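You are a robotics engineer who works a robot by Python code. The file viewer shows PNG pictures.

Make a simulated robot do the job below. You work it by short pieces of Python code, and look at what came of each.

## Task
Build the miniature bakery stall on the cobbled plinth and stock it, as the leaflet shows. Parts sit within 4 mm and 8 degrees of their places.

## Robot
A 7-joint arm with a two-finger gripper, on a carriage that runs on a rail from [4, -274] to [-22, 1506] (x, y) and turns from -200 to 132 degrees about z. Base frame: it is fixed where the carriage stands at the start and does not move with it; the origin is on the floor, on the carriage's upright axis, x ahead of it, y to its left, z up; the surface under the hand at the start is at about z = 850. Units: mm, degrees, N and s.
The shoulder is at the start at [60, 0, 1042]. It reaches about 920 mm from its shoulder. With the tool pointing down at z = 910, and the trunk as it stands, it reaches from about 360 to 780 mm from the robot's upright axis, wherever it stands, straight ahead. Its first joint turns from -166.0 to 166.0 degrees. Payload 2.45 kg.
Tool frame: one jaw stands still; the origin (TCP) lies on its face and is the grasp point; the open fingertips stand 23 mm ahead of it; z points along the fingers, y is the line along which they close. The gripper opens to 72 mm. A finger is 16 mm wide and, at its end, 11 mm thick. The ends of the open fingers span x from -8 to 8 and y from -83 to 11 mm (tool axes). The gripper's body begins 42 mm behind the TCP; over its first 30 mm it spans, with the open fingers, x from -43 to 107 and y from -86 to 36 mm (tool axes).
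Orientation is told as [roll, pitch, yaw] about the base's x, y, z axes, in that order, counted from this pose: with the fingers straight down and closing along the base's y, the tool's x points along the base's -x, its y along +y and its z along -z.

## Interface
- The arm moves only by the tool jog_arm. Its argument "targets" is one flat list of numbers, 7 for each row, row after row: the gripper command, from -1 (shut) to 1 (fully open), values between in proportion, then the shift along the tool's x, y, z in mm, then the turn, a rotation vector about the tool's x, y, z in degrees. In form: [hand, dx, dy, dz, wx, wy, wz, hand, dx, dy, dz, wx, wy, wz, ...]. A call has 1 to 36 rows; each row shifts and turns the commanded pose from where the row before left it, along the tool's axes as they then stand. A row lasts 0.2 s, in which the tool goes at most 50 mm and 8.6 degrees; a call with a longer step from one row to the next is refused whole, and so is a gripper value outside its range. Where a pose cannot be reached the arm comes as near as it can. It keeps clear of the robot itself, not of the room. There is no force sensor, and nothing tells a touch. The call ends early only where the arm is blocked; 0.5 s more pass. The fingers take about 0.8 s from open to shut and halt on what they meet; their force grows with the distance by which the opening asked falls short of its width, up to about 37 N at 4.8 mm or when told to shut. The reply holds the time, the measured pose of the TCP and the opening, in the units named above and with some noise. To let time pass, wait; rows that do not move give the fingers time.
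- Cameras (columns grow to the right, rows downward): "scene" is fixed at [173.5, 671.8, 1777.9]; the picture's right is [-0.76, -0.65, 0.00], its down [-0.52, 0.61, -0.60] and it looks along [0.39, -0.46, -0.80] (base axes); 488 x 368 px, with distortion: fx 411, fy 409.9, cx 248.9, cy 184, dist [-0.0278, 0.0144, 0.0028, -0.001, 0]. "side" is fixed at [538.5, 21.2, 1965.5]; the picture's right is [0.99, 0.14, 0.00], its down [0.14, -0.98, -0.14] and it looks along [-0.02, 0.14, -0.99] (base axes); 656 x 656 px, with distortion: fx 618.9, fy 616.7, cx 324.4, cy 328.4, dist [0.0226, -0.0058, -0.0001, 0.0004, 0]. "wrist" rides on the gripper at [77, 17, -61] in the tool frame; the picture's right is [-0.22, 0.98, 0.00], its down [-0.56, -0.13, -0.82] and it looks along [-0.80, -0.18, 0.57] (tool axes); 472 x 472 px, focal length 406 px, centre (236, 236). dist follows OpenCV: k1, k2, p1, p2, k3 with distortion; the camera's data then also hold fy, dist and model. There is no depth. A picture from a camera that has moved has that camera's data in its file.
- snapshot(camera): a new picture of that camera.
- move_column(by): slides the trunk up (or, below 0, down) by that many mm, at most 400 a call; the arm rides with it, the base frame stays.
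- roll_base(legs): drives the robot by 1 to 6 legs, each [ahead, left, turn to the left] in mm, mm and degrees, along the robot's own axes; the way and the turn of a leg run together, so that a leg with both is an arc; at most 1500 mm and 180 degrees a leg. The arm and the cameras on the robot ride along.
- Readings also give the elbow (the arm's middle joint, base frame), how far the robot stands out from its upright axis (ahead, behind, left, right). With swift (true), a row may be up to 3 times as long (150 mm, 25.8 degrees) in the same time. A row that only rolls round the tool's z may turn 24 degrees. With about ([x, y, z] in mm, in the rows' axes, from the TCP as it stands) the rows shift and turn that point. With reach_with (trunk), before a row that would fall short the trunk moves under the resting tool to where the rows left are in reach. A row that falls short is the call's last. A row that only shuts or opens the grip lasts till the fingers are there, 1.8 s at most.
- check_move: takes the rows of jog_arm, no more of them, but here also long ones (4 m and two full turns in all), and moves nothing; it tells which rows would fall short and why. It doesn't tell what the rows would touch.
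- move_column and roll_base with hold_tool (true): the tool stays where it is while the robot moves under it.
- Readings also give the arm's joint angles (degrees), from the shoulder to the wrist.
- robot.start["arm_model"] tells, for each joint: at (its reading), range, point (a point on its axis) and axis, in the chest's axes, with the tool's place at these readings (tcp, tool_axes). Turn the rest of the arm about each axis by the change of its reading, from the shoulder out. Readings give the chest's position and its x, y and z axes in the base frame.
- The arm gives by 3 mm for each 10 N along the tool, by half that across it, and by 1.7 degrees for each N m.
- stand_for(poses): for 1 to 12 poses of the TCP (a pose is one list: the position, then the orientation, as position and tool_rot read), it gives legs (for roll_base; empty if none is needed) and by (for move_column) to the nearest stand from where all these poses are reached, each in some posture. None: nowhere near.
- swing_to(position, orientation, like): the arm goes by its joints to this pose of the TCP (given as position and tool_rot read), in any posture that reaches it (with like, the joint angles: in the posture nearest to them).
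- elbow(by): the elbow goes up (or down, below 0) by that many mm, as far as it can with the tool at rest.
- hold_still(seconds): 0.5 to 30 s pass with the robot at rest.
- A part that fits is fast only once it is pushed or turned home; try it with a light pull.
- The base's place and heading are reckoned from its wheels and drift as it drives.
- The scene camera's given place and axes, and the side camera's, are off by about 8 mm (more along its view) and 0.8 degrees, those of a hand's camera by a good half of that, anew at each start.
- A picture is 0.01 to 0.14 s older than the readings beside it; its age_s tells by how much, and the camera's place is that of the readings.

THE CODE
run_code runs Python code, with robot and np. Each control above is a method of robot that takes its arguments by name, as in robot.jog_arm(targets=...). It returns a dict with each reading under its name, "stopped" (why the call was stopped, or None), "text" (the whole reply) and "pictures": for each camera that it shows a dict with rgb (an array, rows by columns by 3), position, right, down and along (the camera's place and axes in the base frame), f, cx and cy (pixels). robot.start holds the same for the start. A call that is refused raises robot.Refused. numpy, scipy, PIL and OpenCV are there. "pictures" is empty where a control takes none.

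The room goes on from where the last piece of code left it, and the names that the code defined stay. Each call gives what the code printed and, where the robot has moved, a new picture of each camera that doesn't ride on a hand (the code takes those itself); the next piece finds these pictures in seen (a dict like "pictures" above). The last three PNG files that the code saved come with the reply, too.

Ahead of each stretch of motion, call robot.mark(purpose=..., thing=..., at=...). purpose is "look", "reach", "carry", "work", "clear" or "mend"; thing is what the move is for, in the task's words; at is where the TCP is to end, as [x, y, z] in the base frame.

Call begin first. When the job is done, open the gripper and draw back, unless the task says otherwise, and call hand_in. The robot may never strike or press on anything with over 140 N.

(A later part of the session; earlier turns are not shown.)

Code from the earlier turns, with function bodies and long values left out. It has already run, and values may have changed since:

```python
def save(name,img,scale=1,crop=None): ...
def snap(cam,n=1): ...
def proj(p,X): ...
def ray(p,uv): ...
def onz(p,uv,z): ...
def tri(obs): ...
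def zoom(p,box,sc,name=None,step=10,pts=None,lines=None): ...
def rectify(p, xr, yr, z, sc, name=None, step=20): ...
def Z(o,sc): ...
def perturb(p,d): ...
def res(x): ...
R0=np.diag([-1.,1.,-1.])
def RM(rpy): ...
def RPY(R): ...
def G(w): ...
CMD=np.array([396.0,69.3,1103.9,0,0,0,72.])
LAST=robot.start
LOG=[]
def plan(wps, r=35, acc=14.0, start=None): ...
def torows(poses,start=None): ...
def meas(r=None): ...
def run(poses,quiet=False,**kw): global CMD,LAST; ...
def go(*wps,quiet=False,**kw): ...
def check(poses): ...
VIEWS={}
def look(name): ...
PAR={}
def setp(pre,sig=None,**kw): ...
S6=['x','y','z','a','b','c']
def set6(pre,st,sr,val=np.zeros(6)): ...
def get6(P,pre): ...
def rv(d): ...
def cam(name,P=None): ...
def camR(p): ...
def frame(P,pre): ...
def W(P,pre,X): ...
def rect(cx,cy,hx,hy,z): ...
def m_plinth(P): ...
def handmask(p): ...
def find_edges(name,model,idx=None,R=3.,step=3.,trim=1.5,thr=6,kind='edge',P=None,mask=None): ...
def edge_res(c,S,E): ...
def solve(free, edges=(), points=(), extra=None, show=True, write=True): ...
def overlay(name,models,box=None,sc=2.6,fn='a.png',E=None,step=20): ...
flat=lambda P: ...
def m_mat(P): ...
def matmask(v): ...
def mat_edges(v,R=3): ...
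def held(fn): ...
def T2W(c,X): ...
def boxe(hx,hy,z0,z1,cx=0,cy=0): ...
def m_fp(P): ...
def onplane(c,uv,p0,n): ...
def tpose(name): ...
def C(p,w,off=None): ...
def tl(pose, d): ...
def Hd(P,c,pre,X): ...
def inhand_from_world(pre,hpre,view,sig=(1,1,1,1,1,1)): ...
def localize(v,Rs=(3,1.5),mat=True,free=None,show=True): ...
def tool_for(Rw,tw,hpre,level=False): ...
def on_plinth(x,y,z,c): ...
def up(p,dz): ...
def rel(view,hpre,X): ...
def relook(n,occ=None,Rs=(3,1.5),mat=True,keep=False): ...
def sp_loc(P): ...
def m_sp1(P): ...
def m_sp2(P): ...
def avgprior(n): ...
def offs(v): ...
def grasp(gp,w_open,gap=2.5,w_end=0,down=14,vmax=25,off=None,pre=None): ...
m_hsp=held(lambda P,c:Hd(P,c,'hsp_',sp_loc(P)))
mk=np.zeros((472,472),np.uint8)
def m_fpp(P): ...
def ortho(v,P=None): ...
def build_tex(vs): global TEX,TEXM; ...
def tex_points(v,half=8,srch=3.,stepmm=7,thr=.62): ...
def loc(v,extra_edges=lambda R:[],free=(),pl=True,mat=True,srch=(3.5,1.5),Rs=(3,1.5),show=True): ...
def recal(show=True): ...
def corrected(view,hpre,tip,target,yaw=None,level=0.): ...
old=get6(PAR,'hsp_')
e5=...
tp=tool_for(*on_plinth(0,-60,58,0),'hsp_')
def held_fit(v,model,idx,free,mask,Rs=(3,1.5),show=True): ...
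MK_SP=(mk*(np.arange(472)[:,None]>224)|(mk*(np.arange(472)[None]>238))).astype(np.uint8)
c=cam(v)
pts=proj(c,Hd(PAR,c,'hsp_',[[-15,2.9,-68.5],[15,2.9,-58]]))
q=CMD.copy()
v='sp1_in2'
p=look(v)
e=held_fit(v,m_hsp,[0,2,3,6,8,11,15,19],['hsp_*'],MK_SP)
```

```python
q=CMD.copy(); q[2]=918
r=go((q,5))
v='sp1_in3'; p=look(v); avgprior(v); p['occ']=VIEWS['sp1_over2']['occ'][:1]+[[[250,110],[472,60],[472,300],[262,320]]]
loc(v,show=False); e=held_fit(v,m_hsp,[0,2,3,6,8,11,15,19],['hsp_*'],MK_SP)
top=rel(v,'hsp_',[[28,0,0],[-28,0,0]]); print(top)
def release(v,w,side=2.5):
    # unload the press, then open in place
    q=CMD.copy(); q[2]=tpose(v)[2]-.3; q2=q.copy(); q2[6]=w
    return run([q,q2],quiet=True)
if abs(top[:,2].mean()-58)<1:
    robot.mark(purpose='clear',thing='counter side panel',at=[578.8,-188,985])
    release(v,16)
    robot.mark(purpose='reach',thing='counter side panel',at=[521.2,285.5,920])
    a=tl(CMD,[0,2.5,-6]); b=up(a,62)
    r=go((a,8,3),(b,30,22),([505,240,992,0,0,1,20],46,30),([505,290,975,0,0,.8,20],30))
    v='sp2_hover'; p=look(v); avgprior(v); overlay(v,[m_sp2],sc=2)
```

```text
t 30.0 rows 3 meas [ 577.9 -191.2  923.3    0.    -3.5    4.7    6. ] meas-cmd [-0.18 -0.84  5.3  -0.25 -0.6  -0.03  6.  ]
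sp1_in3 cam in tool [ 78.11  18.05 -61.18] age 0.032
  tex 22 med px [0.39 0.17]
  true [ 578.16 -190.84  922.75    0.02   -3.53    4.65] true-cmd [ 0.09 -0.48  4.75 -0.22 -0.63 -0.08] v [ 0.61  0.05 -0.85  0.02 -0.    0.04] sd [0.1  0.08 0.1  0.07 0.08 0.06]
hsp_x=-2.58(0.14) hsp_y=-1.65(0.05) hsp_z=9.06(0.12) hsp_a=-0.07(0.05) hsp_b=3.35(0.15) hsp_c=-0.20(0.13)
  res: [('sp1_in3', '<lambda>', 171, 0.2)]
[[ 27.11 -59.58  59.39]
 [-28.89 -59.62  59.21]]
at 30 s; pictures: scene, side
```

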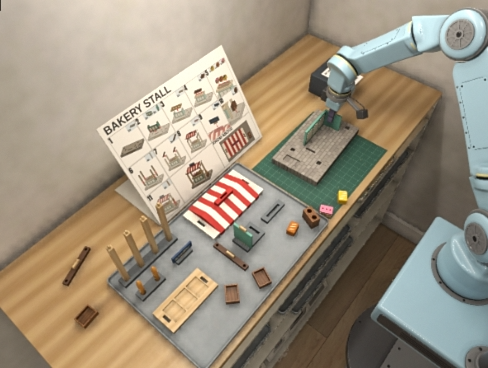

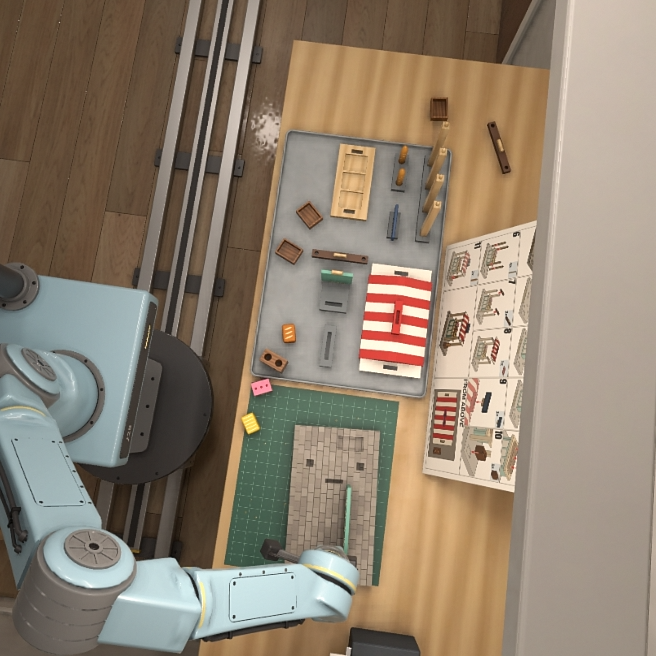

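```python
def seated(P):
    Rp,t_=frame(P,'pl_'); X=(Hd(P,cam('sp1_in3',P),'hsp_',[[28,0,0],[-28,0,0]])-t_)@Rp
    return np.array([(X[0,2]-58)/.1,(X[1,2]-58)/.1,X[:,0].mean()/.3])
setp('hsp_',x=(-1.7,3),z=(7.7,3),y=(-2,1),a=(0,.5))
solve(['hsp_*','sp_t','sp_tl','sp_l'],edges=[('sp1_in3',m_hsp,e,.3)],extra=seated)
robot.mark(purpose='clear',thing='counter side panel',at=[578.8,-188,985])
release('sp1_in3',16)
robot.mark(purpose='reach',thing='counter side panel',at=[521.2,285.5,920])
a=CMD+[0,2.5,6,0,0,0,0]; b=up(a,62)
r=go((a,8,3),(b,30,22),([505,240,992,0,0,1,20],46,30),([505,290,975,0,0,.8,20],30))
v='sp2_hover'; p=look(v); avgprior(v)
for R_ in(4,2):
    e2=find_edges(v,m_sp2,[0,2,3,8,10,11,15],R=R_); solve(['v_'+v+k for k in S6],edges=[(v,m_sp2,e2,.3)],show=2*(R_==2))
print(offs(v)); overlay(v,[m_sp2],sc=2,E=e2)
```

```text
sp_l=28.22(0.29) sp_t=2.98(0.02) sp_tl=9.13(0.29) hsp_x=-1.67(0.27) hsp_y=-1.99(0.05) hsp_z=7.71(0.07) hsp_a=0.05(0.05) hsp_b=3.50(0.12) hsp_c=-0.01(0.12)
  res: [('sp1_in3', '<lambda>', 171, 0.17)]
t 34.7 rows 16 meas [504.6 291.2 975.8  -0.1   0.1   0.8  18.8] meas-cmd [-0.4  1.2  0.8 -0.1  0.1  0.  -1.2]
sp2_hover cam in tool [ 76.17  17.56 -61.5 ] age 0.036
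v_sp2_hoverx=-0.86(0.20) v_sp2_hovery=0.26(0.10) v_sp2_hoverz=0.22(0.34) v_sp2_hovera=-0.06(0.06) v_sp2_hoverb=0.01(0.08) v_sp2_hoverc=0.01(0.06)
  res: [('sp2_hover', 'm_sp2', 90, 0.18)]
[ 0.27  1.36  1.5  -0.15  0.19 -0.05]
at 35 s; pictures: scene, side, a.png
```

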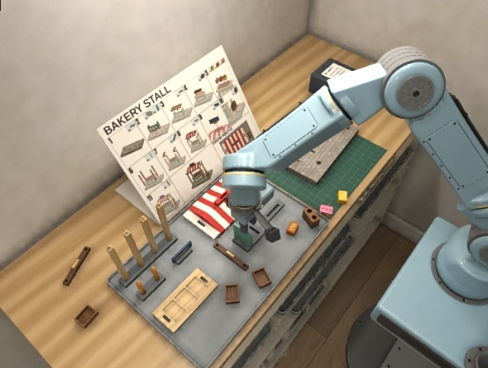

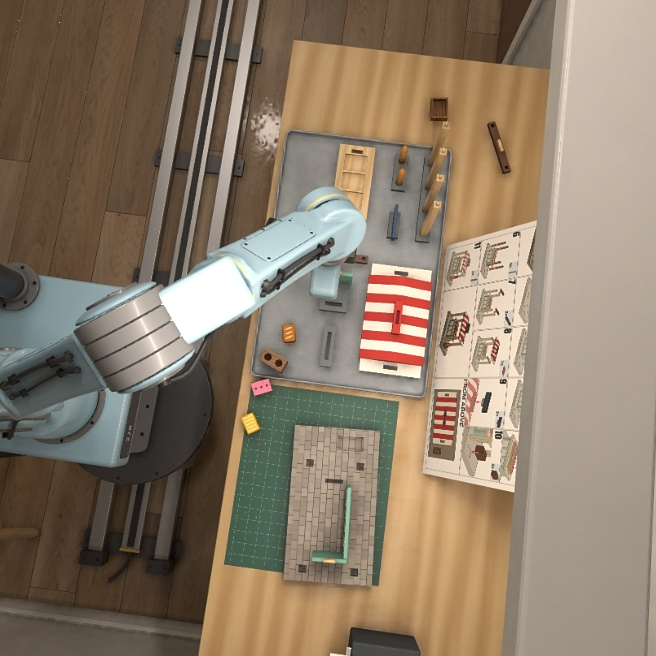

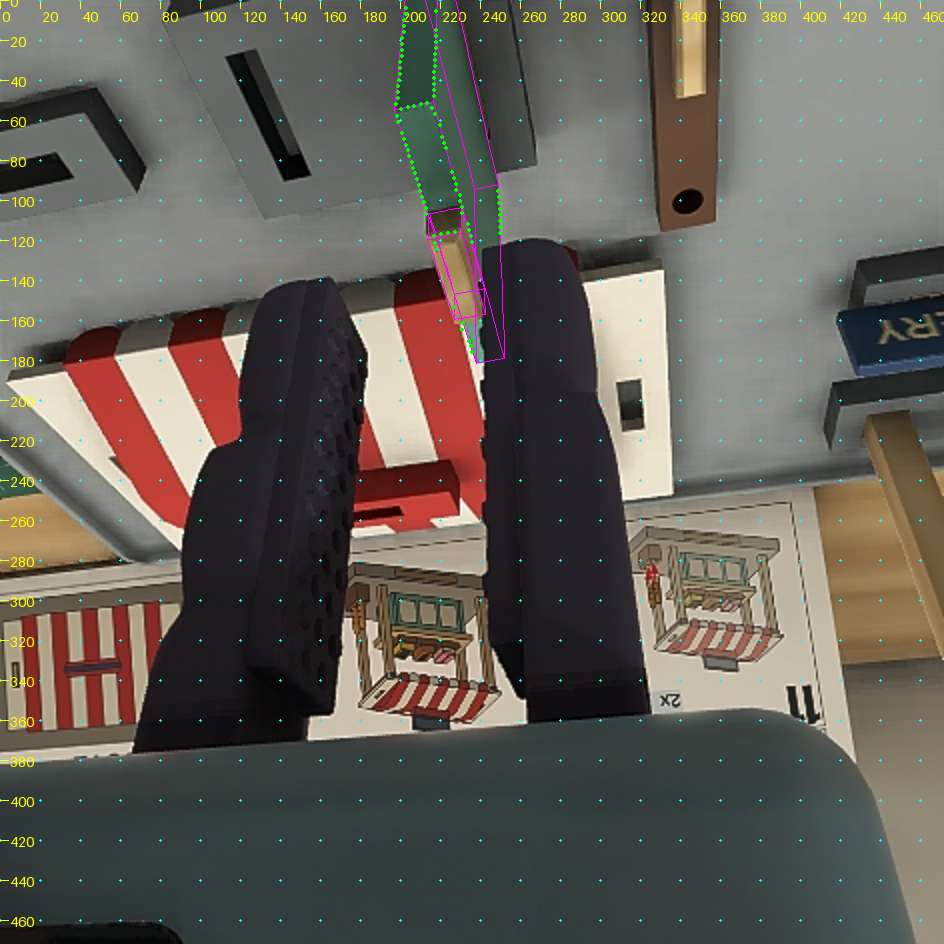

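```python
JAW=1.0; setp('sp_',l=(28.3,.2),t=(2.98,.02),tl=(9.6,.4))
OFF=np.array([.4,.4,.3,0,0,-.1])
gp=tl([PAR['sp2_x'],PAR['sp2_y'],920,0,0,.8],[0,3-JAW,0])
robot.mark(purpose='reach',thing='counter side panel',at=list(map(float,gp[:3])))
r=grasp(gp,18,down=20)
v='sp2_grip'; p=look(v); avgprior(v); print(tpose(v),offs(v))
inhand_from_world('sp2_','hsp_',v,sig=(1,1,.6,.3,.25,.4))
e=held_fit(v,m_hsp,[0,2,3,8,11,15,19],['hsp_*'],MK_SP,Rs=(5,3,1.5))
overlay(v,[m_hsp],(170,0,290,290),4,'b.png',E=e)
assert 5<LAST['width']<7
tp=tool_for(*on_plinth(0,60,58,0),'hsp_'); print(tp)
OFF=np.array([.3,-.2,-1,0,0,-.1])
robot.mark(purpose='carry',thing='counter side panel',at=list(map(float,tp[:3])))
r=go((up(CMD,22),14,0),(up(CMD,85),35,35),(C(up(tl(tp,[0,6,0]),82),0),46,35),(C(up(tl(tp,[0,.3,0]),30),0),18,6),(C(up(tl(tp,[0,.3,0]),15),0),8))
v='sp2_over'; p=look(v); avgprior(v); p['occ']=[[[194,0],[228,0],[262,130],[262,290],[230,290],[180,135]],[[0,130],[235,85],[235,300],[0,330]]]
loc(v,show=False); print(rel(v,'hsp_',[[15,0,-68.5],[-15,0,-68.5],[0,0,0]]))
overlay(v,[m_hsp,m_plinth,m_fpp],sc=2.2)
```

```text
t 36.8 rows 6 meas [520.8 285.6 918.3   0.1   0.1   0.9   6. ] meas-cmd [-0.01  0.17 -1.4   0.1   0.1   0.    6.  ]
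sp2_grip cam in tool [ 77.53  18.52 -60.73] age 0.037
[521.12 285.89 918.32   0.03   0.01   0.88] [ 0.31  0.46 -1.38  0.03  0.01 -0.02]
hsp_ [ 0.08 -2.26  5.73 -0.11 -0.01 -0.06]
hsp_x=-0.30(0.19) hsp_y=-2.28(0.09) hsp_z=5.97(0.16) hsp_a=-0.12(0.11) hsp_b=-0.41(0.18) hsp_c=-0.18(0.18)
  res: [('sp2_grip', '<lambda>', 125, 0.25)]
[566.91 -71.13 924.37   0.12   0.41   4.6 ]
t 40.6 rows 16 meas [565.6 -70.4 939.5   0.2   0.3   4.7   6. ] meas-cmd [-0.99  0.23 -0.87  0.08 -0.11 -0.    6.  ]
sp2_over cam in tool [ 77.44  16.49 -60.54] age 0.04
  tex 74 med px [0.45 0.14]
  true [566.35 -70.76 939.62   0.23   0.28   4.67] true-cmd [-0.24 -0.12 -0.74  0.11 -0.13 -0.03] v [0.26 0.75 0.44 0.01 0.03 0.  ] sd [0.09 0.1  0.1  0.06 0.06 0.04]
[[ 14.61  60.55   4.79]
 [-15.39  60.52   4.72]
 [ -0.55  60.41  73.25]]
at 41 s; pictures: scene, side, b.png, a.png
```

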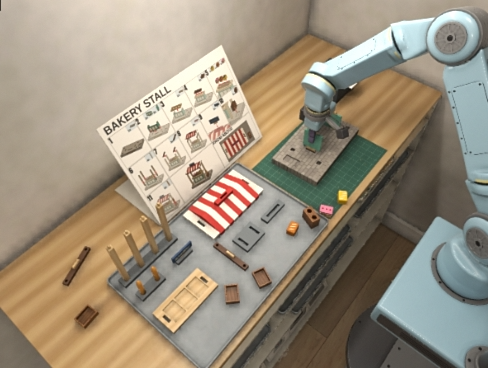

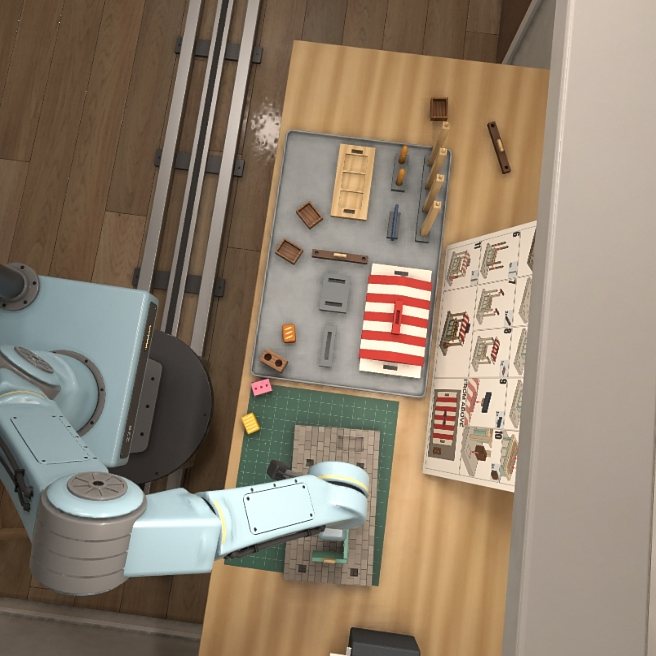

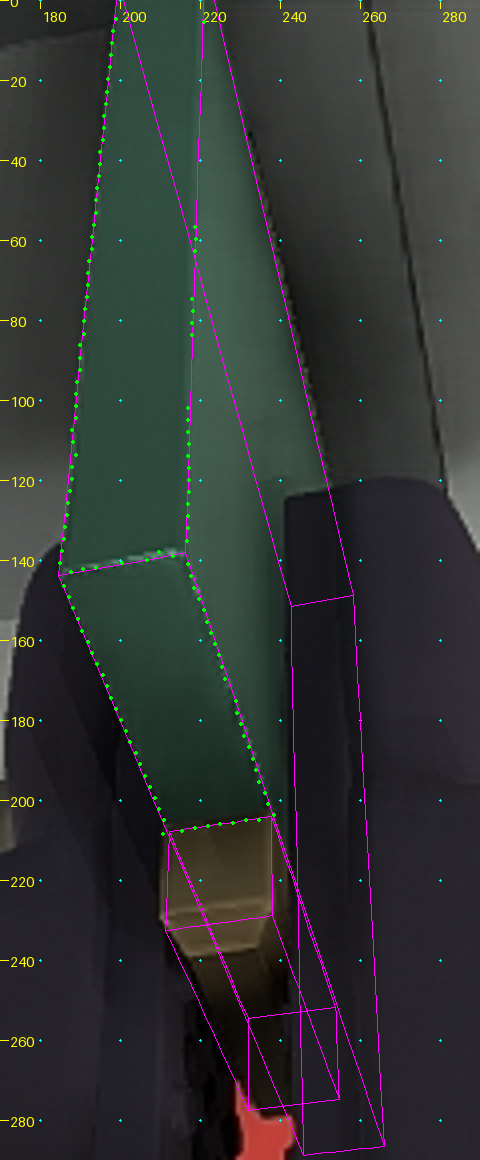

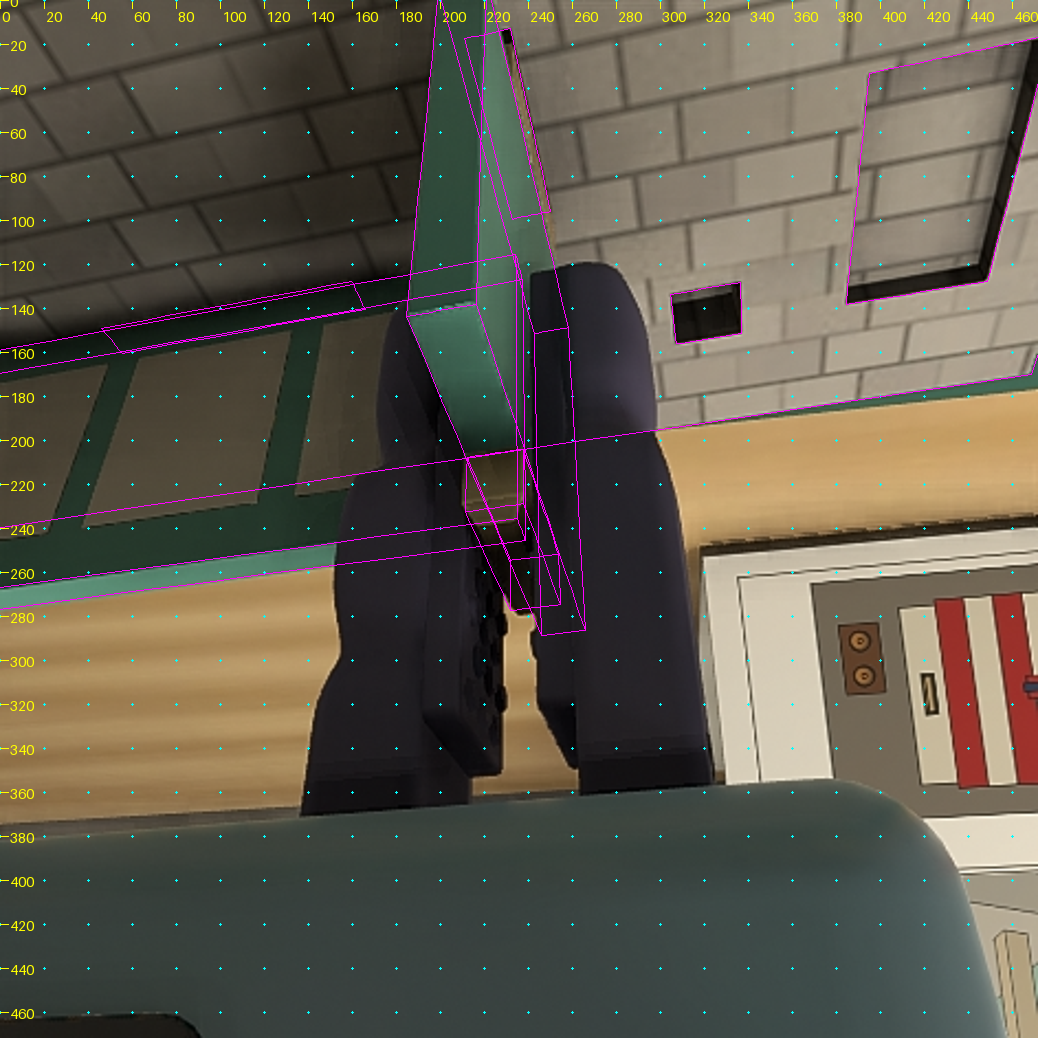

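```python
def enter(v,hpre,tip,target,depth=3.5,yaw=None,gain=.85,level=0.):
    q=corrected(v,hpre,tip,target,yaw=yaw,level=level); h=CMD[2]-q[2]
    q[:2]=CMD[:2]+(q[:2]-CMD[:2])*gain
    return go((up(q,max(h-1.5,min(h,1.5))),3,.5),(up(q,-depth),3.5))
robot.mark(purpose='work',thing='counter side panel',at=list(map(float,tp[:3])))
enter(v,'hsp_',[0,0,-68.5],W(PAR,'pl_',[0,60,0]),yaw=PAR['pl_c'])
occ=VIEWS[v]['occ']; v='sp2_in'; p=look(v); avgprior(v); p['occ']=occ
loc(v,show=False); X=rel(v,'hsp_',[[0,0,-68.5]])[0]; print(X)
if X[2]<-2:
    r=go((up(CMD,-(10.5+X[2])-3.5+(offs(v)[2]>0)*0),5))
    v='sp2_seat'; p=look(v); avgprior(v); p['occ']=occ; loc(v,show=False); e=held_fit(v,m_hsp,[0,2,3,8,11,15,19],['hsp_*'],MK_SP)
    print(rel(v,'hsp_',[[28,0,0],[-28,0,0]]))
```

```text
shift [ 0.44 -0.51 -4.75 -0.    0.   -0.06  0.  ]
t 41.5 rows 3 meas [566.7 -72.6 933.4   0.4   0.2   4.8   6. ] meas-cmd [-0.26 -1.54  1.29  0.28 -0.21  0.16  6.  ]
sp2_in cam in tool [ 76.82  19.1  -60.7 ] age 0.041
  tex 75 med px [0.33 0.15]
  true [567.25 -71.73 933.24   0.32   0.09   4.75] true-cmd [ 0.29 -0.67  1.12  0.2  -0.32  0.11] v [-0.54 -0.5  -0.32  0.05  0.12  0.  ] sd [0.08 0.09 0.1  0.06 0.06 0.04]
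[ 0.64 59.6  -1.64]
at 42 s; pictures: scene, side
```

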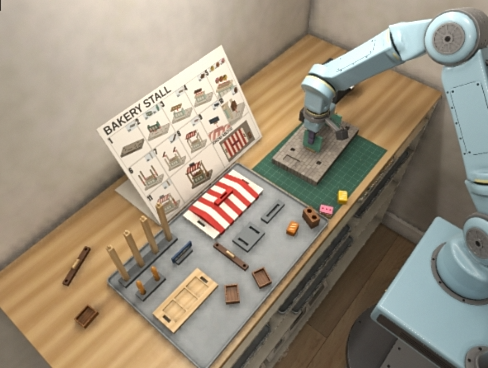

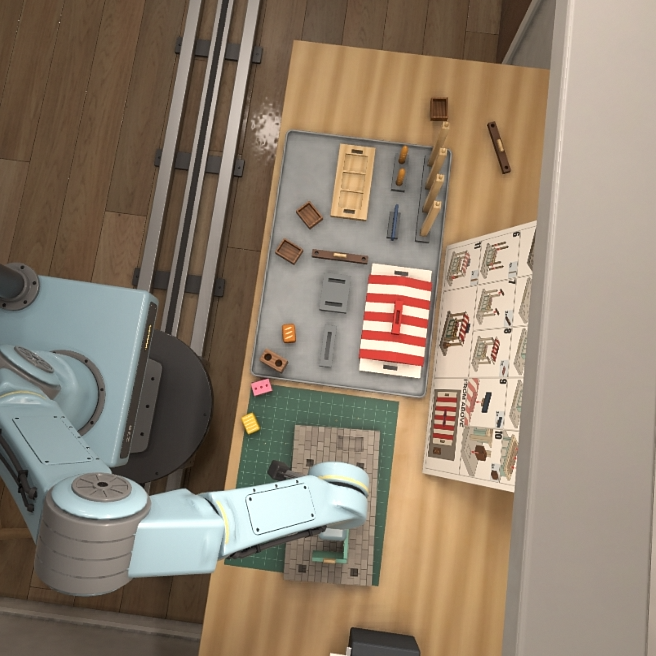

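```python
q=CMD+[-.4,.2,0,0,0,0,0]
r=go((up(q,-2),3,.5),(up(q,-11),4))
v='sp2_seat'; p=look(v); avgprior(v); p['occ']=occ; loc(v,show=False); e=held_fit(v,m_hsp,[0,2,3,8,11,15,19],['hsp_*'],MK_SP)
print(rel(v,'hsp_',[[28,0,0],[-28,0,0]]))
# measure the counter top in the fixed cameras
setp('ct_',x=523.5,y=481.5,z=(864,2),c=(90.7,2),l=(72,2),w=(34,2),sy=(60,.3),sl=(10.5,1),sw=(3.4,.5),h=(8,2),rl=(21,2),rw=(16.5,2),rp=(36,2))
def ct_loc(P):
    g=lambda k:P['ct_'+k]
    S=boxe(g('l'),g('w'),-g('h'),0)+rect(-g('sy'),0,g('sw'),g('sl'),0)+rect(g('sy'),0,g('sw'),g('sl'),0)
    for i in(-1,0,1): S+=rect(i*g('rp'),0,g('rw'),g('rl'),0)
    return S
def m_ct(P): return W(P,'ct_',ct_loc(P))
for R_ in(2,1.2):
    EC=[(n,m_ct,find_edges(n,m_ct,[0,1,2,3]+list(range(12,20)),R=R_,step=2,trim=1),.3) for n in('sd','sc')]
    solve(['ct_*'],edges=EC,show=R_<2)
overlay('sd',[m_ct],(320,135,390,230),12,'a.png',EC[0][2])
```

```text
t 42.3 rows 3 meas [566.6 -71.8 925.7   0.1  -0.1   4.9   6. ] meas-cmd [ 0.04 -0.94  4.59 -0.02 -0.51  0.26  6.  ]
sp2_seat cam in tool [ 77.53  18.3  -59.4 ] age 0.042
  tex 73 med px [0.4  0.18]
  true [567.32 -71.58 924.13   0.09   0.03   4.73] true-cmd [ 0.76 -0.72  3.01 -0.03 -0.39  0.09] v [ 0.63 -0.11  0.01  0.    0.06  0.1 ] sd [0.08 0.08 0.1  0.06 0.05 0.04]
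hsp_x=-1.14(0.17) hsp_y=-1.91(0.08) hsp_z=6.74(0.15) hsp_a=-0.03(0.10) hsp_b=-0.58(0.18) hsp_c=-0.01(0.17)
  res: [('sp2_seat', '<lambda>', 132, 0.18)]
[[ 27.49  60.03  58.8 ]
 [-28.51  59.74  58.26]]
ct_x=523.17(0.12) ct_y=481.38(0.10) ct_z=865.26(0.26) ct_c=90.83(0.14) ct_l=72.37(0.13) ct_w=34.02(0.14) ct_sy=60.25(0.11) ct_sl=10.60(0.23) ct_sw=3.48(0.12) ct_h=8.00(2.00) ct_rl=21.00(2.00) ct_rw=16.50(2.00) ct_rp=36.00(2.00)
  res: [('sd', 'm_ct', 123, 0.08), ('sc', 'm_ct', 102, 0.04)]
at 42 s; pictures: scene, side, a.png
```

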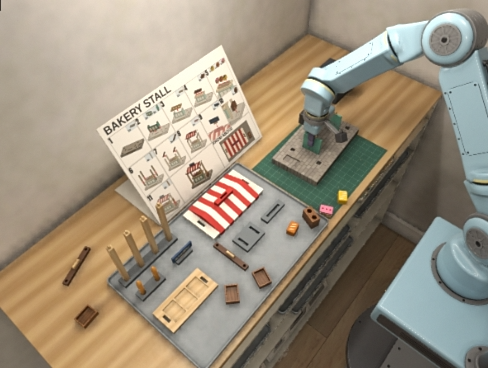

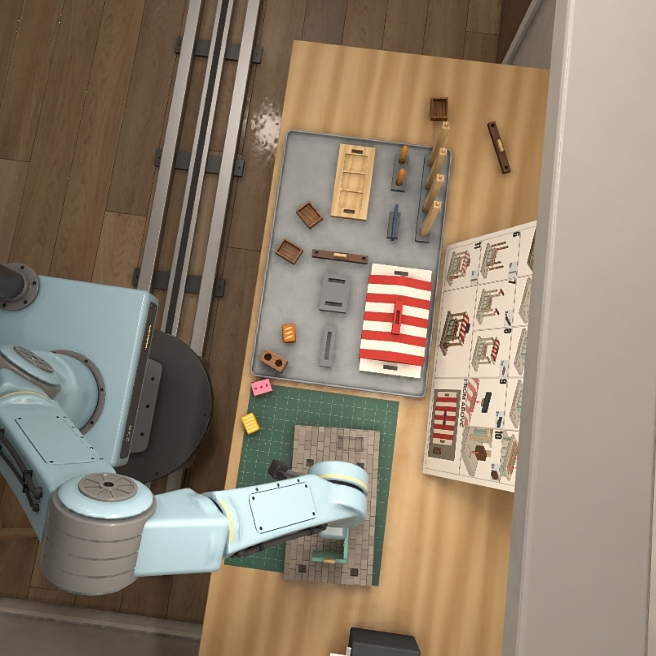

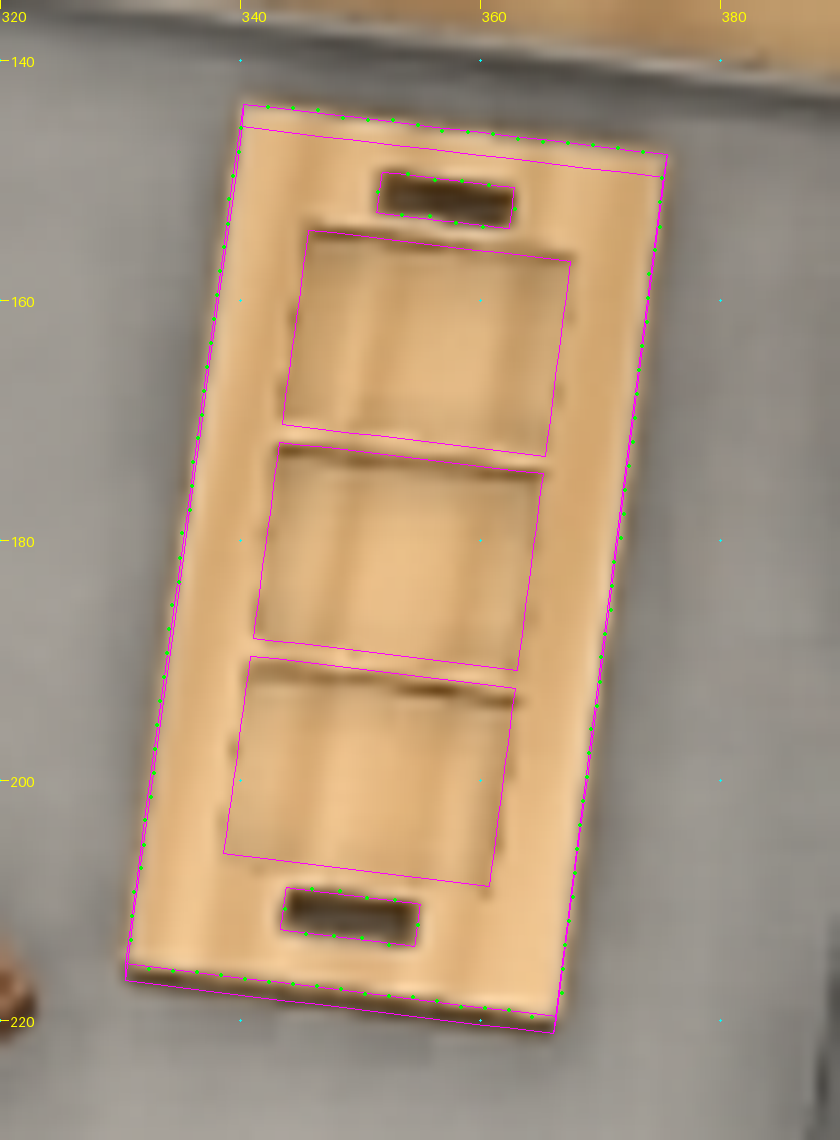

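```python
robot.mark(purpose='clear',thing='counter side panel',at=[567,-69,985])
release('sp2_seat',16)
gp=np.array([PAR['ct_x']-34-1,PAR['ct_y'],865.3+23+8,0,0,90.8])
robot.mark(purpose='reach',thing='counter top',at=[488.5,481,880])
a=CMD+[0,2.5,6,0,0,0,0]; b=up(a,55); OFF=np.array([0,.3,.8,0,0,0])
r=go((a,8,3),(b,30,22),(C(up(gp,70)+[0,-25,0,0,0,-3],72),46,40),(C(up(gp,16),72),25,8),(C(gp,72),10))
v='ct_hover'; p=look(v); avgprior(v); print(offs(v)); overlay(v,[m_ct])
```

```text
t 47.6 rows 19 meas [485.5 480.3 893.4  -0.3   0.   90.8  70.4] meas-cmd [-2.67 -0.78 -2.1  -0.3   0.    0.   -1.6 ]
ct_hover cam in tool [ 76.25  18.15 -60.9 ] age 0.046
[-2.8   0.15 -2.05 -0.32 -0.05 -0.04]
at 48 s; pictures: scene, side, a.png
```

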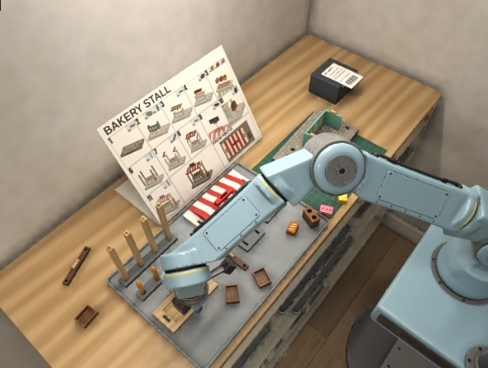

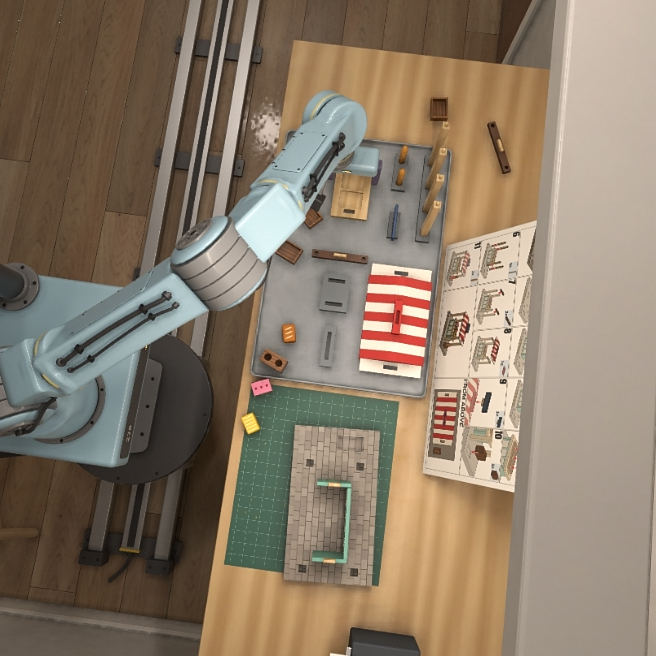

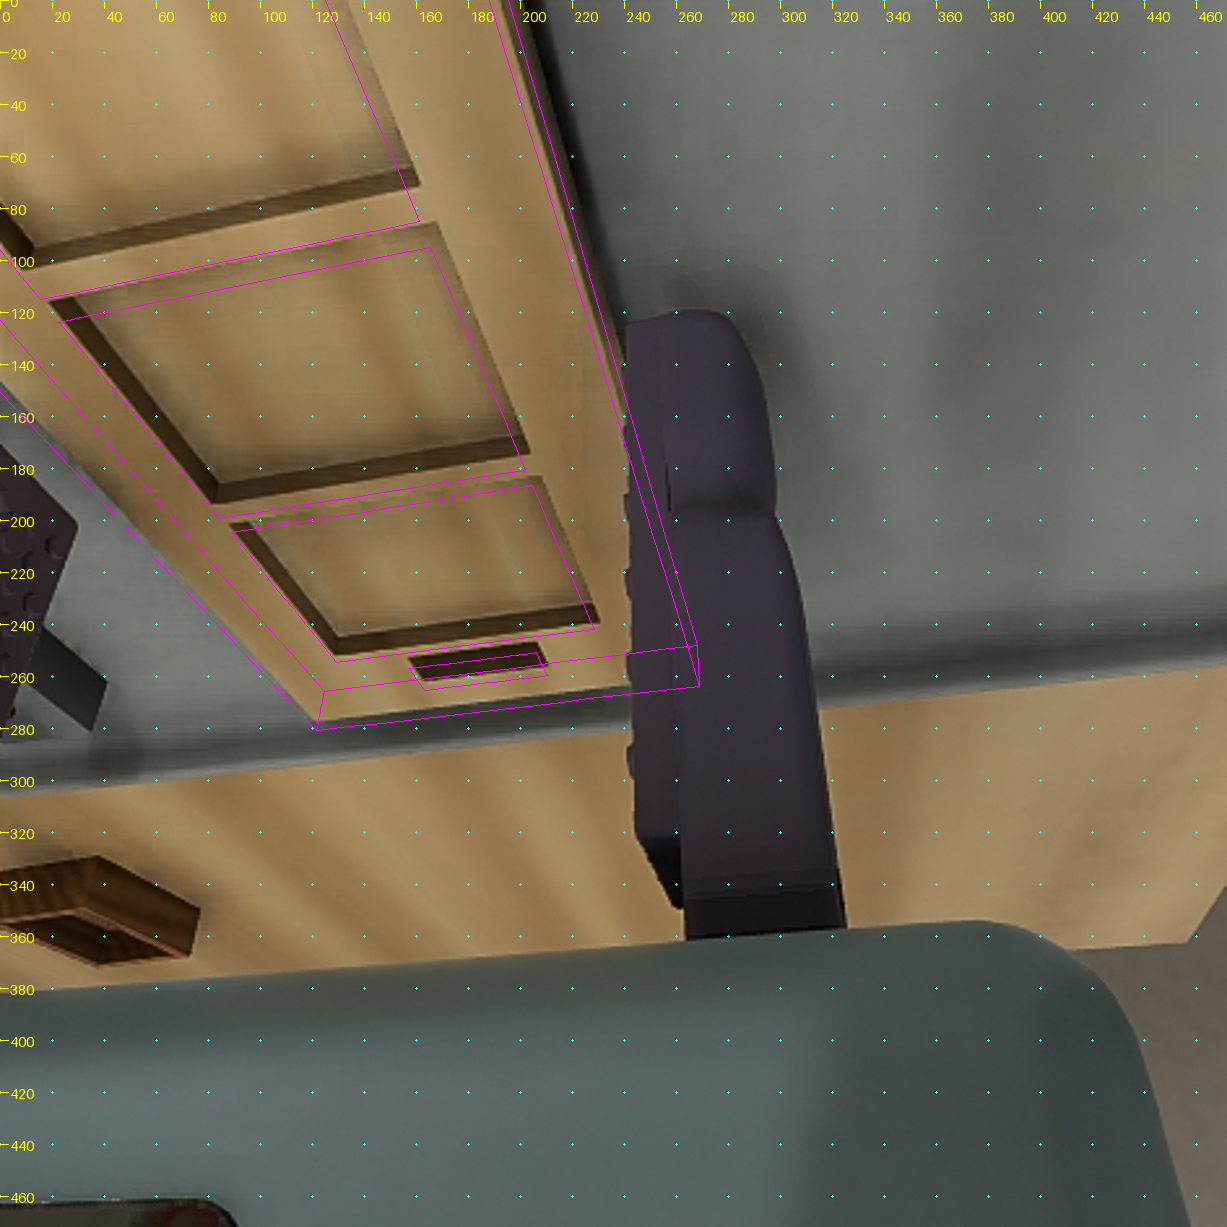

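```python
v='ct_hover'; k=2.6
cp={'slot':[((60-3.4,-10.5),(408,657)),((60+3.4,-10.5),(424,681)),((60+3.4,10.5),(549,666)),((60-3.4,10.5),(539,642))]}
setp('ct_',l=(72,.3),w=(33.9,.3),sy=(60,.05),sl=(10.4,.3),sw=(3.4,.2),a=(0,.1),b=(0,.1),rl=(21.5,2),rw=(16,2),rp=(36,2),h=(10,3),z=(864,3))
g=lambda P,k:P['ct_'+k]
pts=[(lambda P:[g(P,'l'),-g(P,'w'),0],(317,721)),(lambda P:[60-3.4,-10.4,0],(408,657)),(lambda P:[60+3.4,-10.4,0],(424,681)),(lambda P:[60+3.4,10.4,0],(549,666)),(lambda P:[60-3.4,10.4,0],(539,642)),
(lambda P:[g(P,'rp')+g(P,'rw'),-g(P,'rl'),0],(334,655)),(lambda P:[g(P,'rp')+g(P,'rw'),g(P,'rl'),0],(600,622)),(lambda P:[g(P,'rp')-g(P,'rw'),-g(P,'rl'),0],(229,524)),(lambda P:[g(P,'rp')-g(P,'rw'),g(P,'rl'),0],(540,476)),
(lambda P:[g(P,'rw'),-g(P,'rl'),0],(213,504)),(lambda P:[g(P,'rw'),g(P,'rl'),0],(531,452)),(lambda P:[-g(P,'rw'),-g(P,'rl'),0],(47,301)),(lambda P:[-g(P,'rw'),g(P,'rl'),0],(438,221)),(lambda P:[-g(P,'rp')+g(P,'rw'),g(P,'rl'),0],(421,184))]
PC=[(v,(lambda f:lambda P:W(P,'ct_',f(P)))(f),np.array(uv)/k,.7) for f,uv in pts]
solve(['ct_*'],points=PC)
for R_ in(3,1.5):
    e=find_edges(v,m_ct,[0,1,2]+list(range(16,32)),R=R_,thr=4); solve(['ct_*','v_'+v+'a','v_'+v+'b'],edges=[(v,m_ct,e,.3)],show=R_<2)
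c=cam(v); Rc,tc=frame(PAR,'ct_'); print('centre in hand',R0@c['Rt'].T@(tc-c['pt']))
overlay(v,[m_ct],(0,0,280,300),4,'a.png',E=e); zoom(VIEWS[v],(175,0,255,140),9,'b.png')
```

```text
ct_x=521.95(0.25) ct_y=478.38(0.36) ct_z=865.52(0.40) ct_c=90.74(0.13) ct_l=72.03(0.27) ct_w=33.71(0.24) ct_sy=60.00(0.05) ct_sl=10.40(0.30) ct_sw=3.40(0.20) ct_h=10.00(3.00) ct_rl=21.40(0.13) ct_rw=16.36(0.12) ct_rp=36.85(0.20) ct_a=0.01(0.09) ct_b=0.02(0.10)
  res: []
ct_x=522.14(0.13) ct_y=478.72(0.17) ct_z=865.20(0.22) ct_c=90.76(0.05) ct_l=72.08(0.13) ct_w=33.75(0.10) ct_sy=60.00(0.05) ct_sl=10.60(0.07) ct_sw=3.69(0.06) ct_h=10.00(3.00) ct_rl=21.54(0.06) ct_rw=16.57(0.04) ct_rp=36.96(0.07) ct_a=-0.03(0.08) ct_b=-0.02(0.08)
  res: [('ct_hover', 'm_ct', 515, 0.1)]
centre in hand [ -3.01 -36.58 -28.44]
at 48 s; pictures: a.png, b.png
```

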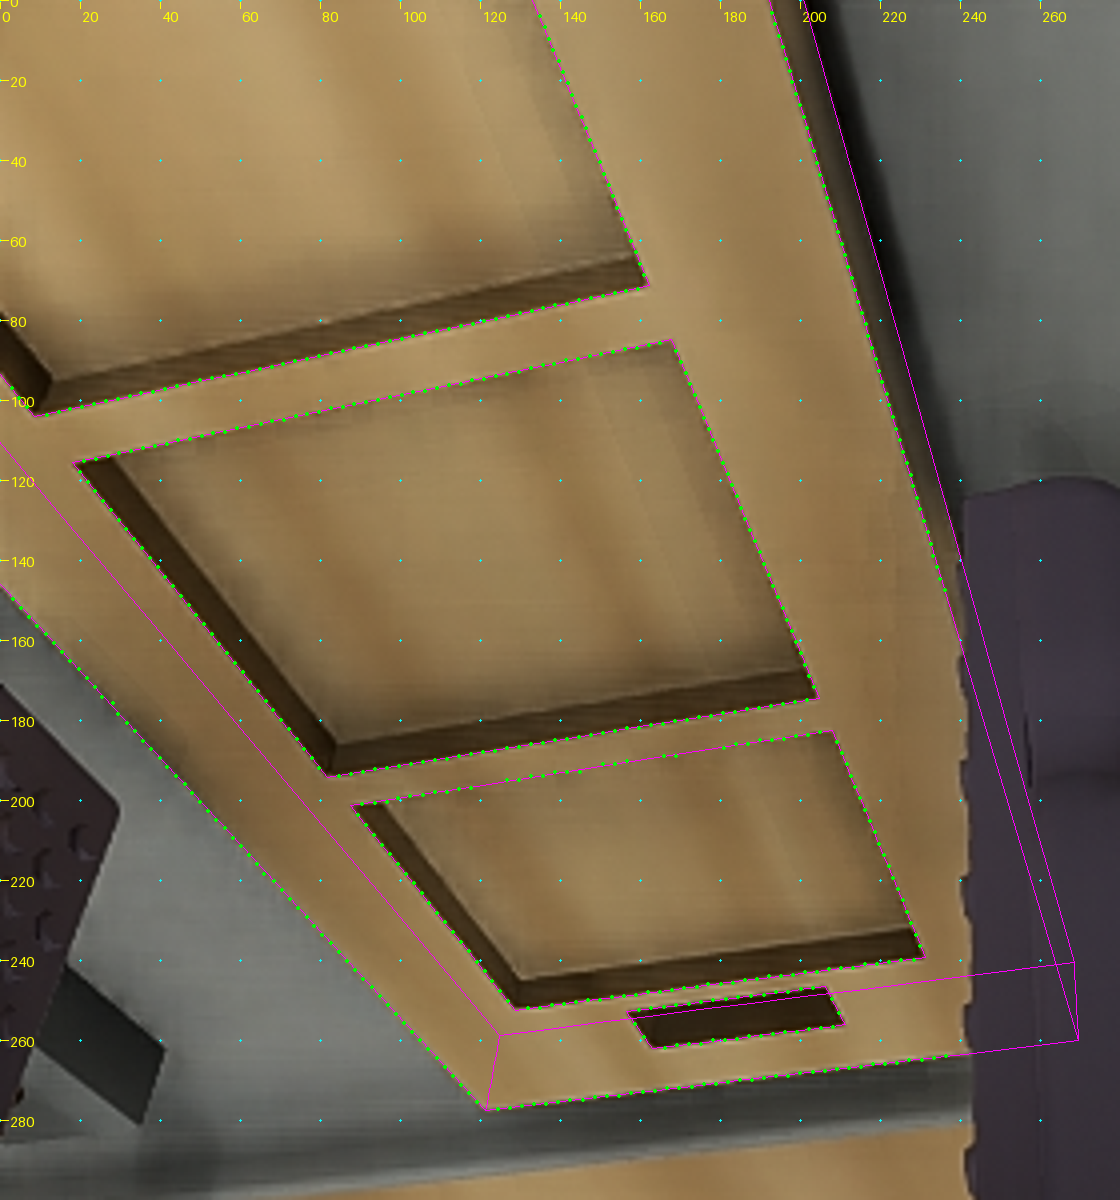

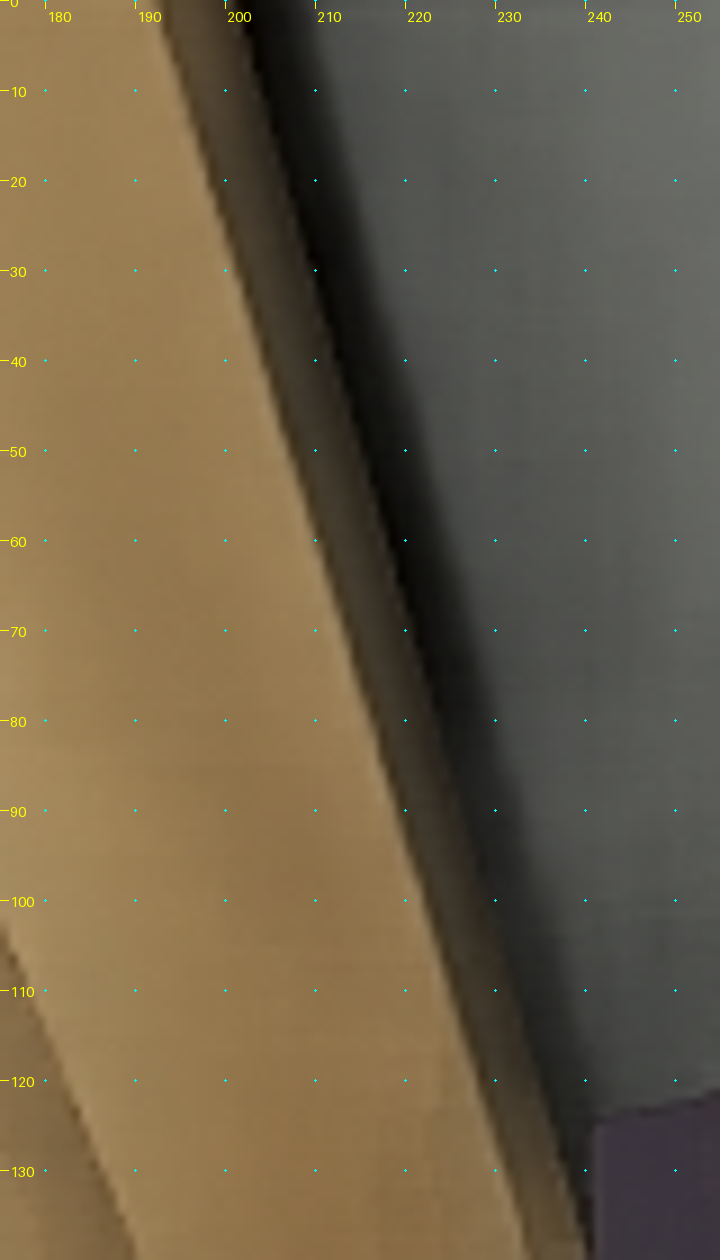

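```python
robot.mark(purpose='reach',thing='counter top',at=[487.9,478.5,880])
q=CMD+[1.9,-2.6,0,0,0,0,0]
r=go((up(q,-2),3,1),(up(q,-8.5),3.5))
m_hct=held(lambda P,c:Hd(P,c,'hct_',ct_loc(P)))
CTI=[0,1,2]+list(range(16,32))
v='ct_low'; p=look(v); avgprior(v)
inhand_from_world('ct_','hct_',v,sig=(2,2,2,.3,.3,.5))
e=held_fit(v,m_hct,CTI,['hct_*'],handmask(p),Rs=(6,3,1.5)); print(offs(v))
```

```text
t 48.7 rows 4 meas [489.  478.7 887.2  -0.2   0.   90.8  70.4] meas-cmd [-1.07  0.22  0.2  -0.2   0.    0.   -1.6 ]
ct_low cam in tool [ 76.27  17.06 -60.46] age 0.047
hct_ [ -1.31 -32.56 -21.96   0.24  -0.     0.02]
hct_x=-1.51(0.06) hct_y=-33.32(0.03) hct_z=-21.04(0.07) hct_a=0.21(0.08) hct_b=0.00(0.04) hct_c=-0.01(0.03)
  res: [('ct_low', '<lambda>', 495, 0.1)]
[-0.61  1.12  0.01 -0.27 -0.02 -0.05]
at 49 s; pictures: scene, side
```

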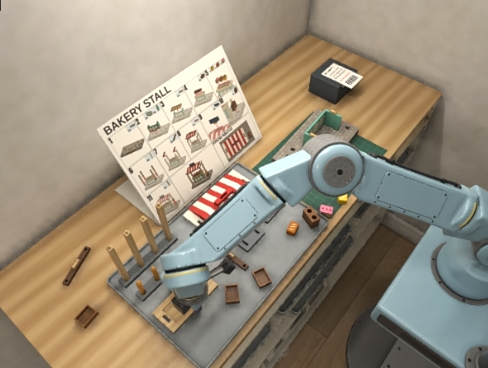

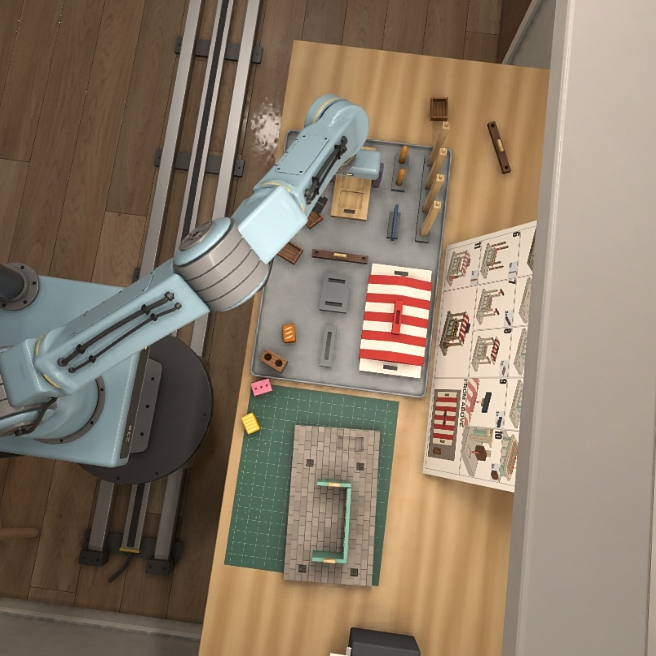

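```python
q=CMD+[-.5,-1,-6.5,0,0,0,0]
ps=plan([(q,3.5)]); q2=q.copy(); q2[6]=55
r=run(np.vstack([ps,q2]))
v='ct_grip'; p=look(v); avgprior(v); PAR['hct_z']+=6.5; setp('hct_',z=(PAR['hct_z'],3),x=(-.7,2),a=(0,1),b=(0,1))
e=held_fit(v,m_hct,CTI,['hct_*'],handmask(p),Rs=(7,3,1.5)); print(offs(v))
overlay(v,[m_hct],sc=2,E=e)
```

```text
t 50.1 rows 3 meas [488.2 477.4 881.3  -0.3   0.   90.8  66.8] meas-cmd [-1.37 -0.08  0.8  -0.3   0.    0.   11.8 ]
ct_grip cam in tool [ 76.37  16.35 -59.99] age 0.048
hct_x=-0.62(0.07) hct_y=-32.77(0.03) hct_z=-14.62(0.07) hct_a=0.14(0.08) hct_b=-0.02(0.04) hct_c=0.01(0.03)
  res: [('ct_grip', '<lambda>', 500, 0.11)]
[-0.62  0.77  0.36 -0.29 -0.02 -0.06]
at 50 s; pictures: scene, side, a.png
```

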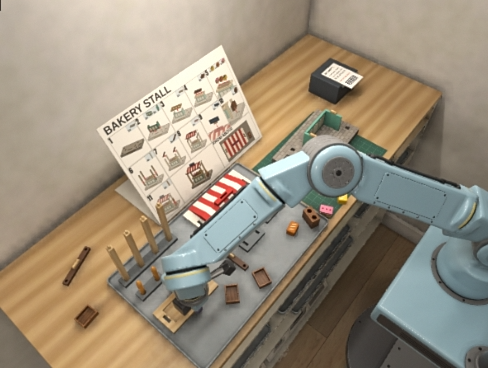

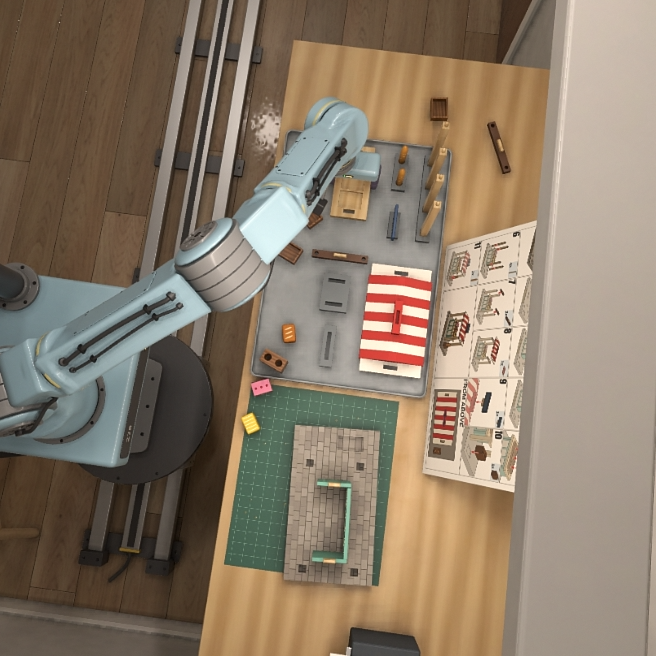

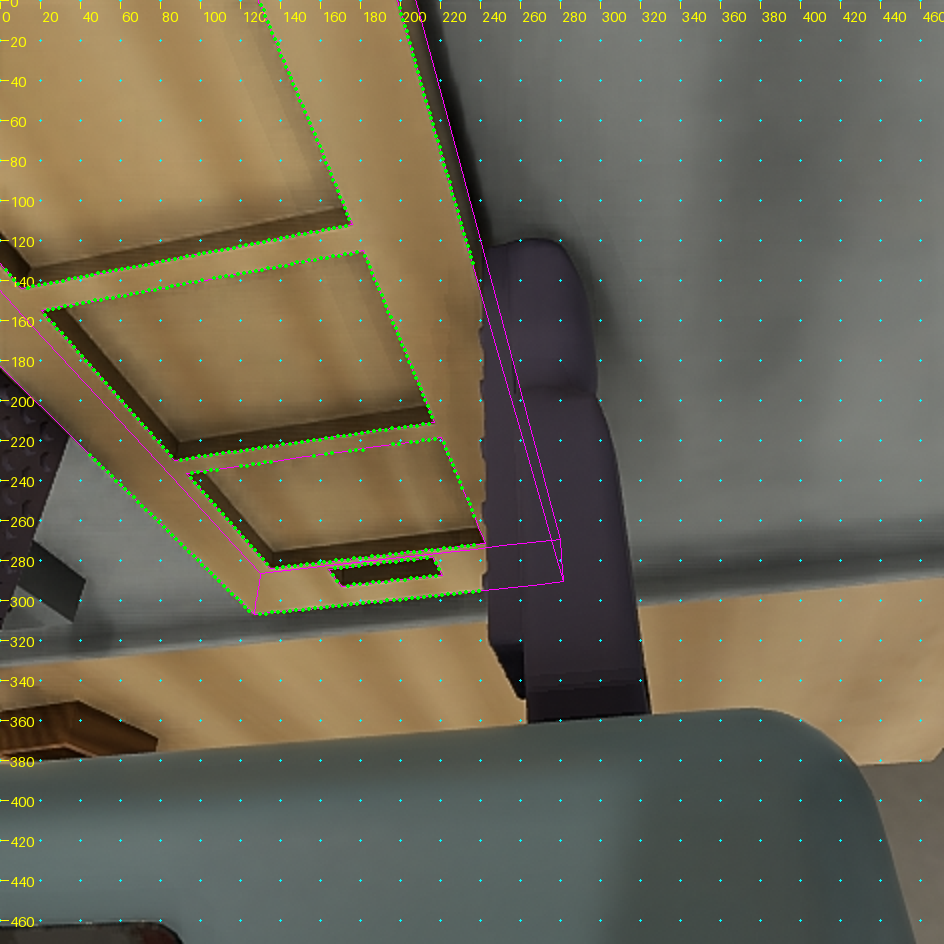

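```python
PAR['ct_h']=11.5
ee=[('ct_hover',m_ct,find_edges('ct_hover',m_ct,[6],R=2,thr=4),.3),('ct_grip',m_hct,find_edges('ct_grip',m_hct,[6],R=2,thr=4),.3)]
solve(['ct_h'],edges=ee)
def fixed(name,which):
    p=dict(seen[which]); p['rgb']=snap(which,5)['rgb']; p['cal']='SD' if which=='side' else 'SC'; VIEWS[name]=p; return p
fixed('sd1','side'); fixed('sc1','scene')
for s_,y_ in(('L',-60),('R',60)): setp('sp'+s_+'_',x=(0,1),y=(y_,1.5),z=(58,.1),c=(0,.5))
def m_spL(P): return W(P,'pl_',W(P,'spL_',sp_loc(P)))
def m_spR(P): return W(P,'pl_',W(P,'spR_',sp_loc(P)))
overlay('sd1',[m_spL,m_spR,m_fpp],(300,470,370,575),10,'b.png',step=0)
tp=tool_for(*on_plinth(0,0,58+PAR['ct_h'],90),'hct_'); print(tp)
OFF=np.array([.2,-.2,-1,-.2,0,-.1])
robot.mark(purpose='carry',thing='counter top',at=list(map(float,tp[:3])))
q=up(CMD,125); q[1]-=30
r=go((up(CMD,18),14,6),(q,40,45),(C(up(tp,52),55),46,30),(C(up(tp,24),55),16,5),(C(up(tp,12),55),8))
v='ct_over'; p=look(v); avgprior(v); p['occ']=[[[0,0],[212,0],[285,290],[125,312],[0,190]]]
e=held_fit(v,m_hct,CTI,['hct_*'],handmask(VIEWS['ct_grip']))
loc(v,show=False); print(rel(v,'hct_',[[60,0,-PAR['ct_h']],[-60,0,-PAR['ct_h']]]))
overlay(v,[m_hct,m_plinth,m_spR],sc=2.2)
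```

```text
ct_h=10.14(0.14)
  res: [('ct_hover', 'm_ct', 40, 0.06), ('ct_grip', '<lambda>', 40, 0.11)]
[ 538.71 -135.16  955.01   -0.14    0.02   94.41]
t 54.7 rows 21 meas [ 537.6 -132.8  969.1    0.     0.3   94.4   66.8] meas-cmd [-0.91  2.16  1.09 -0.06  0.28 -0.11 11.8 ]
ct_over cam in tool [ 75.79  18.85 -60.4 ] age 0.035
hct_x=-0.45(0.07) hct_y=-32.80(0.04) hct_z=-14.70(0.08) hct_a=0.06(0.08) hct_b=-0.01(0.04) hct_c=0.01(0.03)
  res: [('ct_over', '<lambda>', 469, 0.15)]
  tex 52 med px [0.28 0.27]
  true [ 537.84 -131.6   967.9    -0.03    0.16   94.36] true-cmd [-0.66  3.35 -0.11 -0.09  0.15 -0.15] v [ 1.44 -0.76 -0.81  0.07  0.04  0.05] sd [0.1  0.11 0.2  0.04 0.05 0.03]
[[ -0.54  63.68  70.57]
 [ -0.63 -56.32  70.9 ]]
at 55 s; pictures: scene, side, b.png, a.png
```

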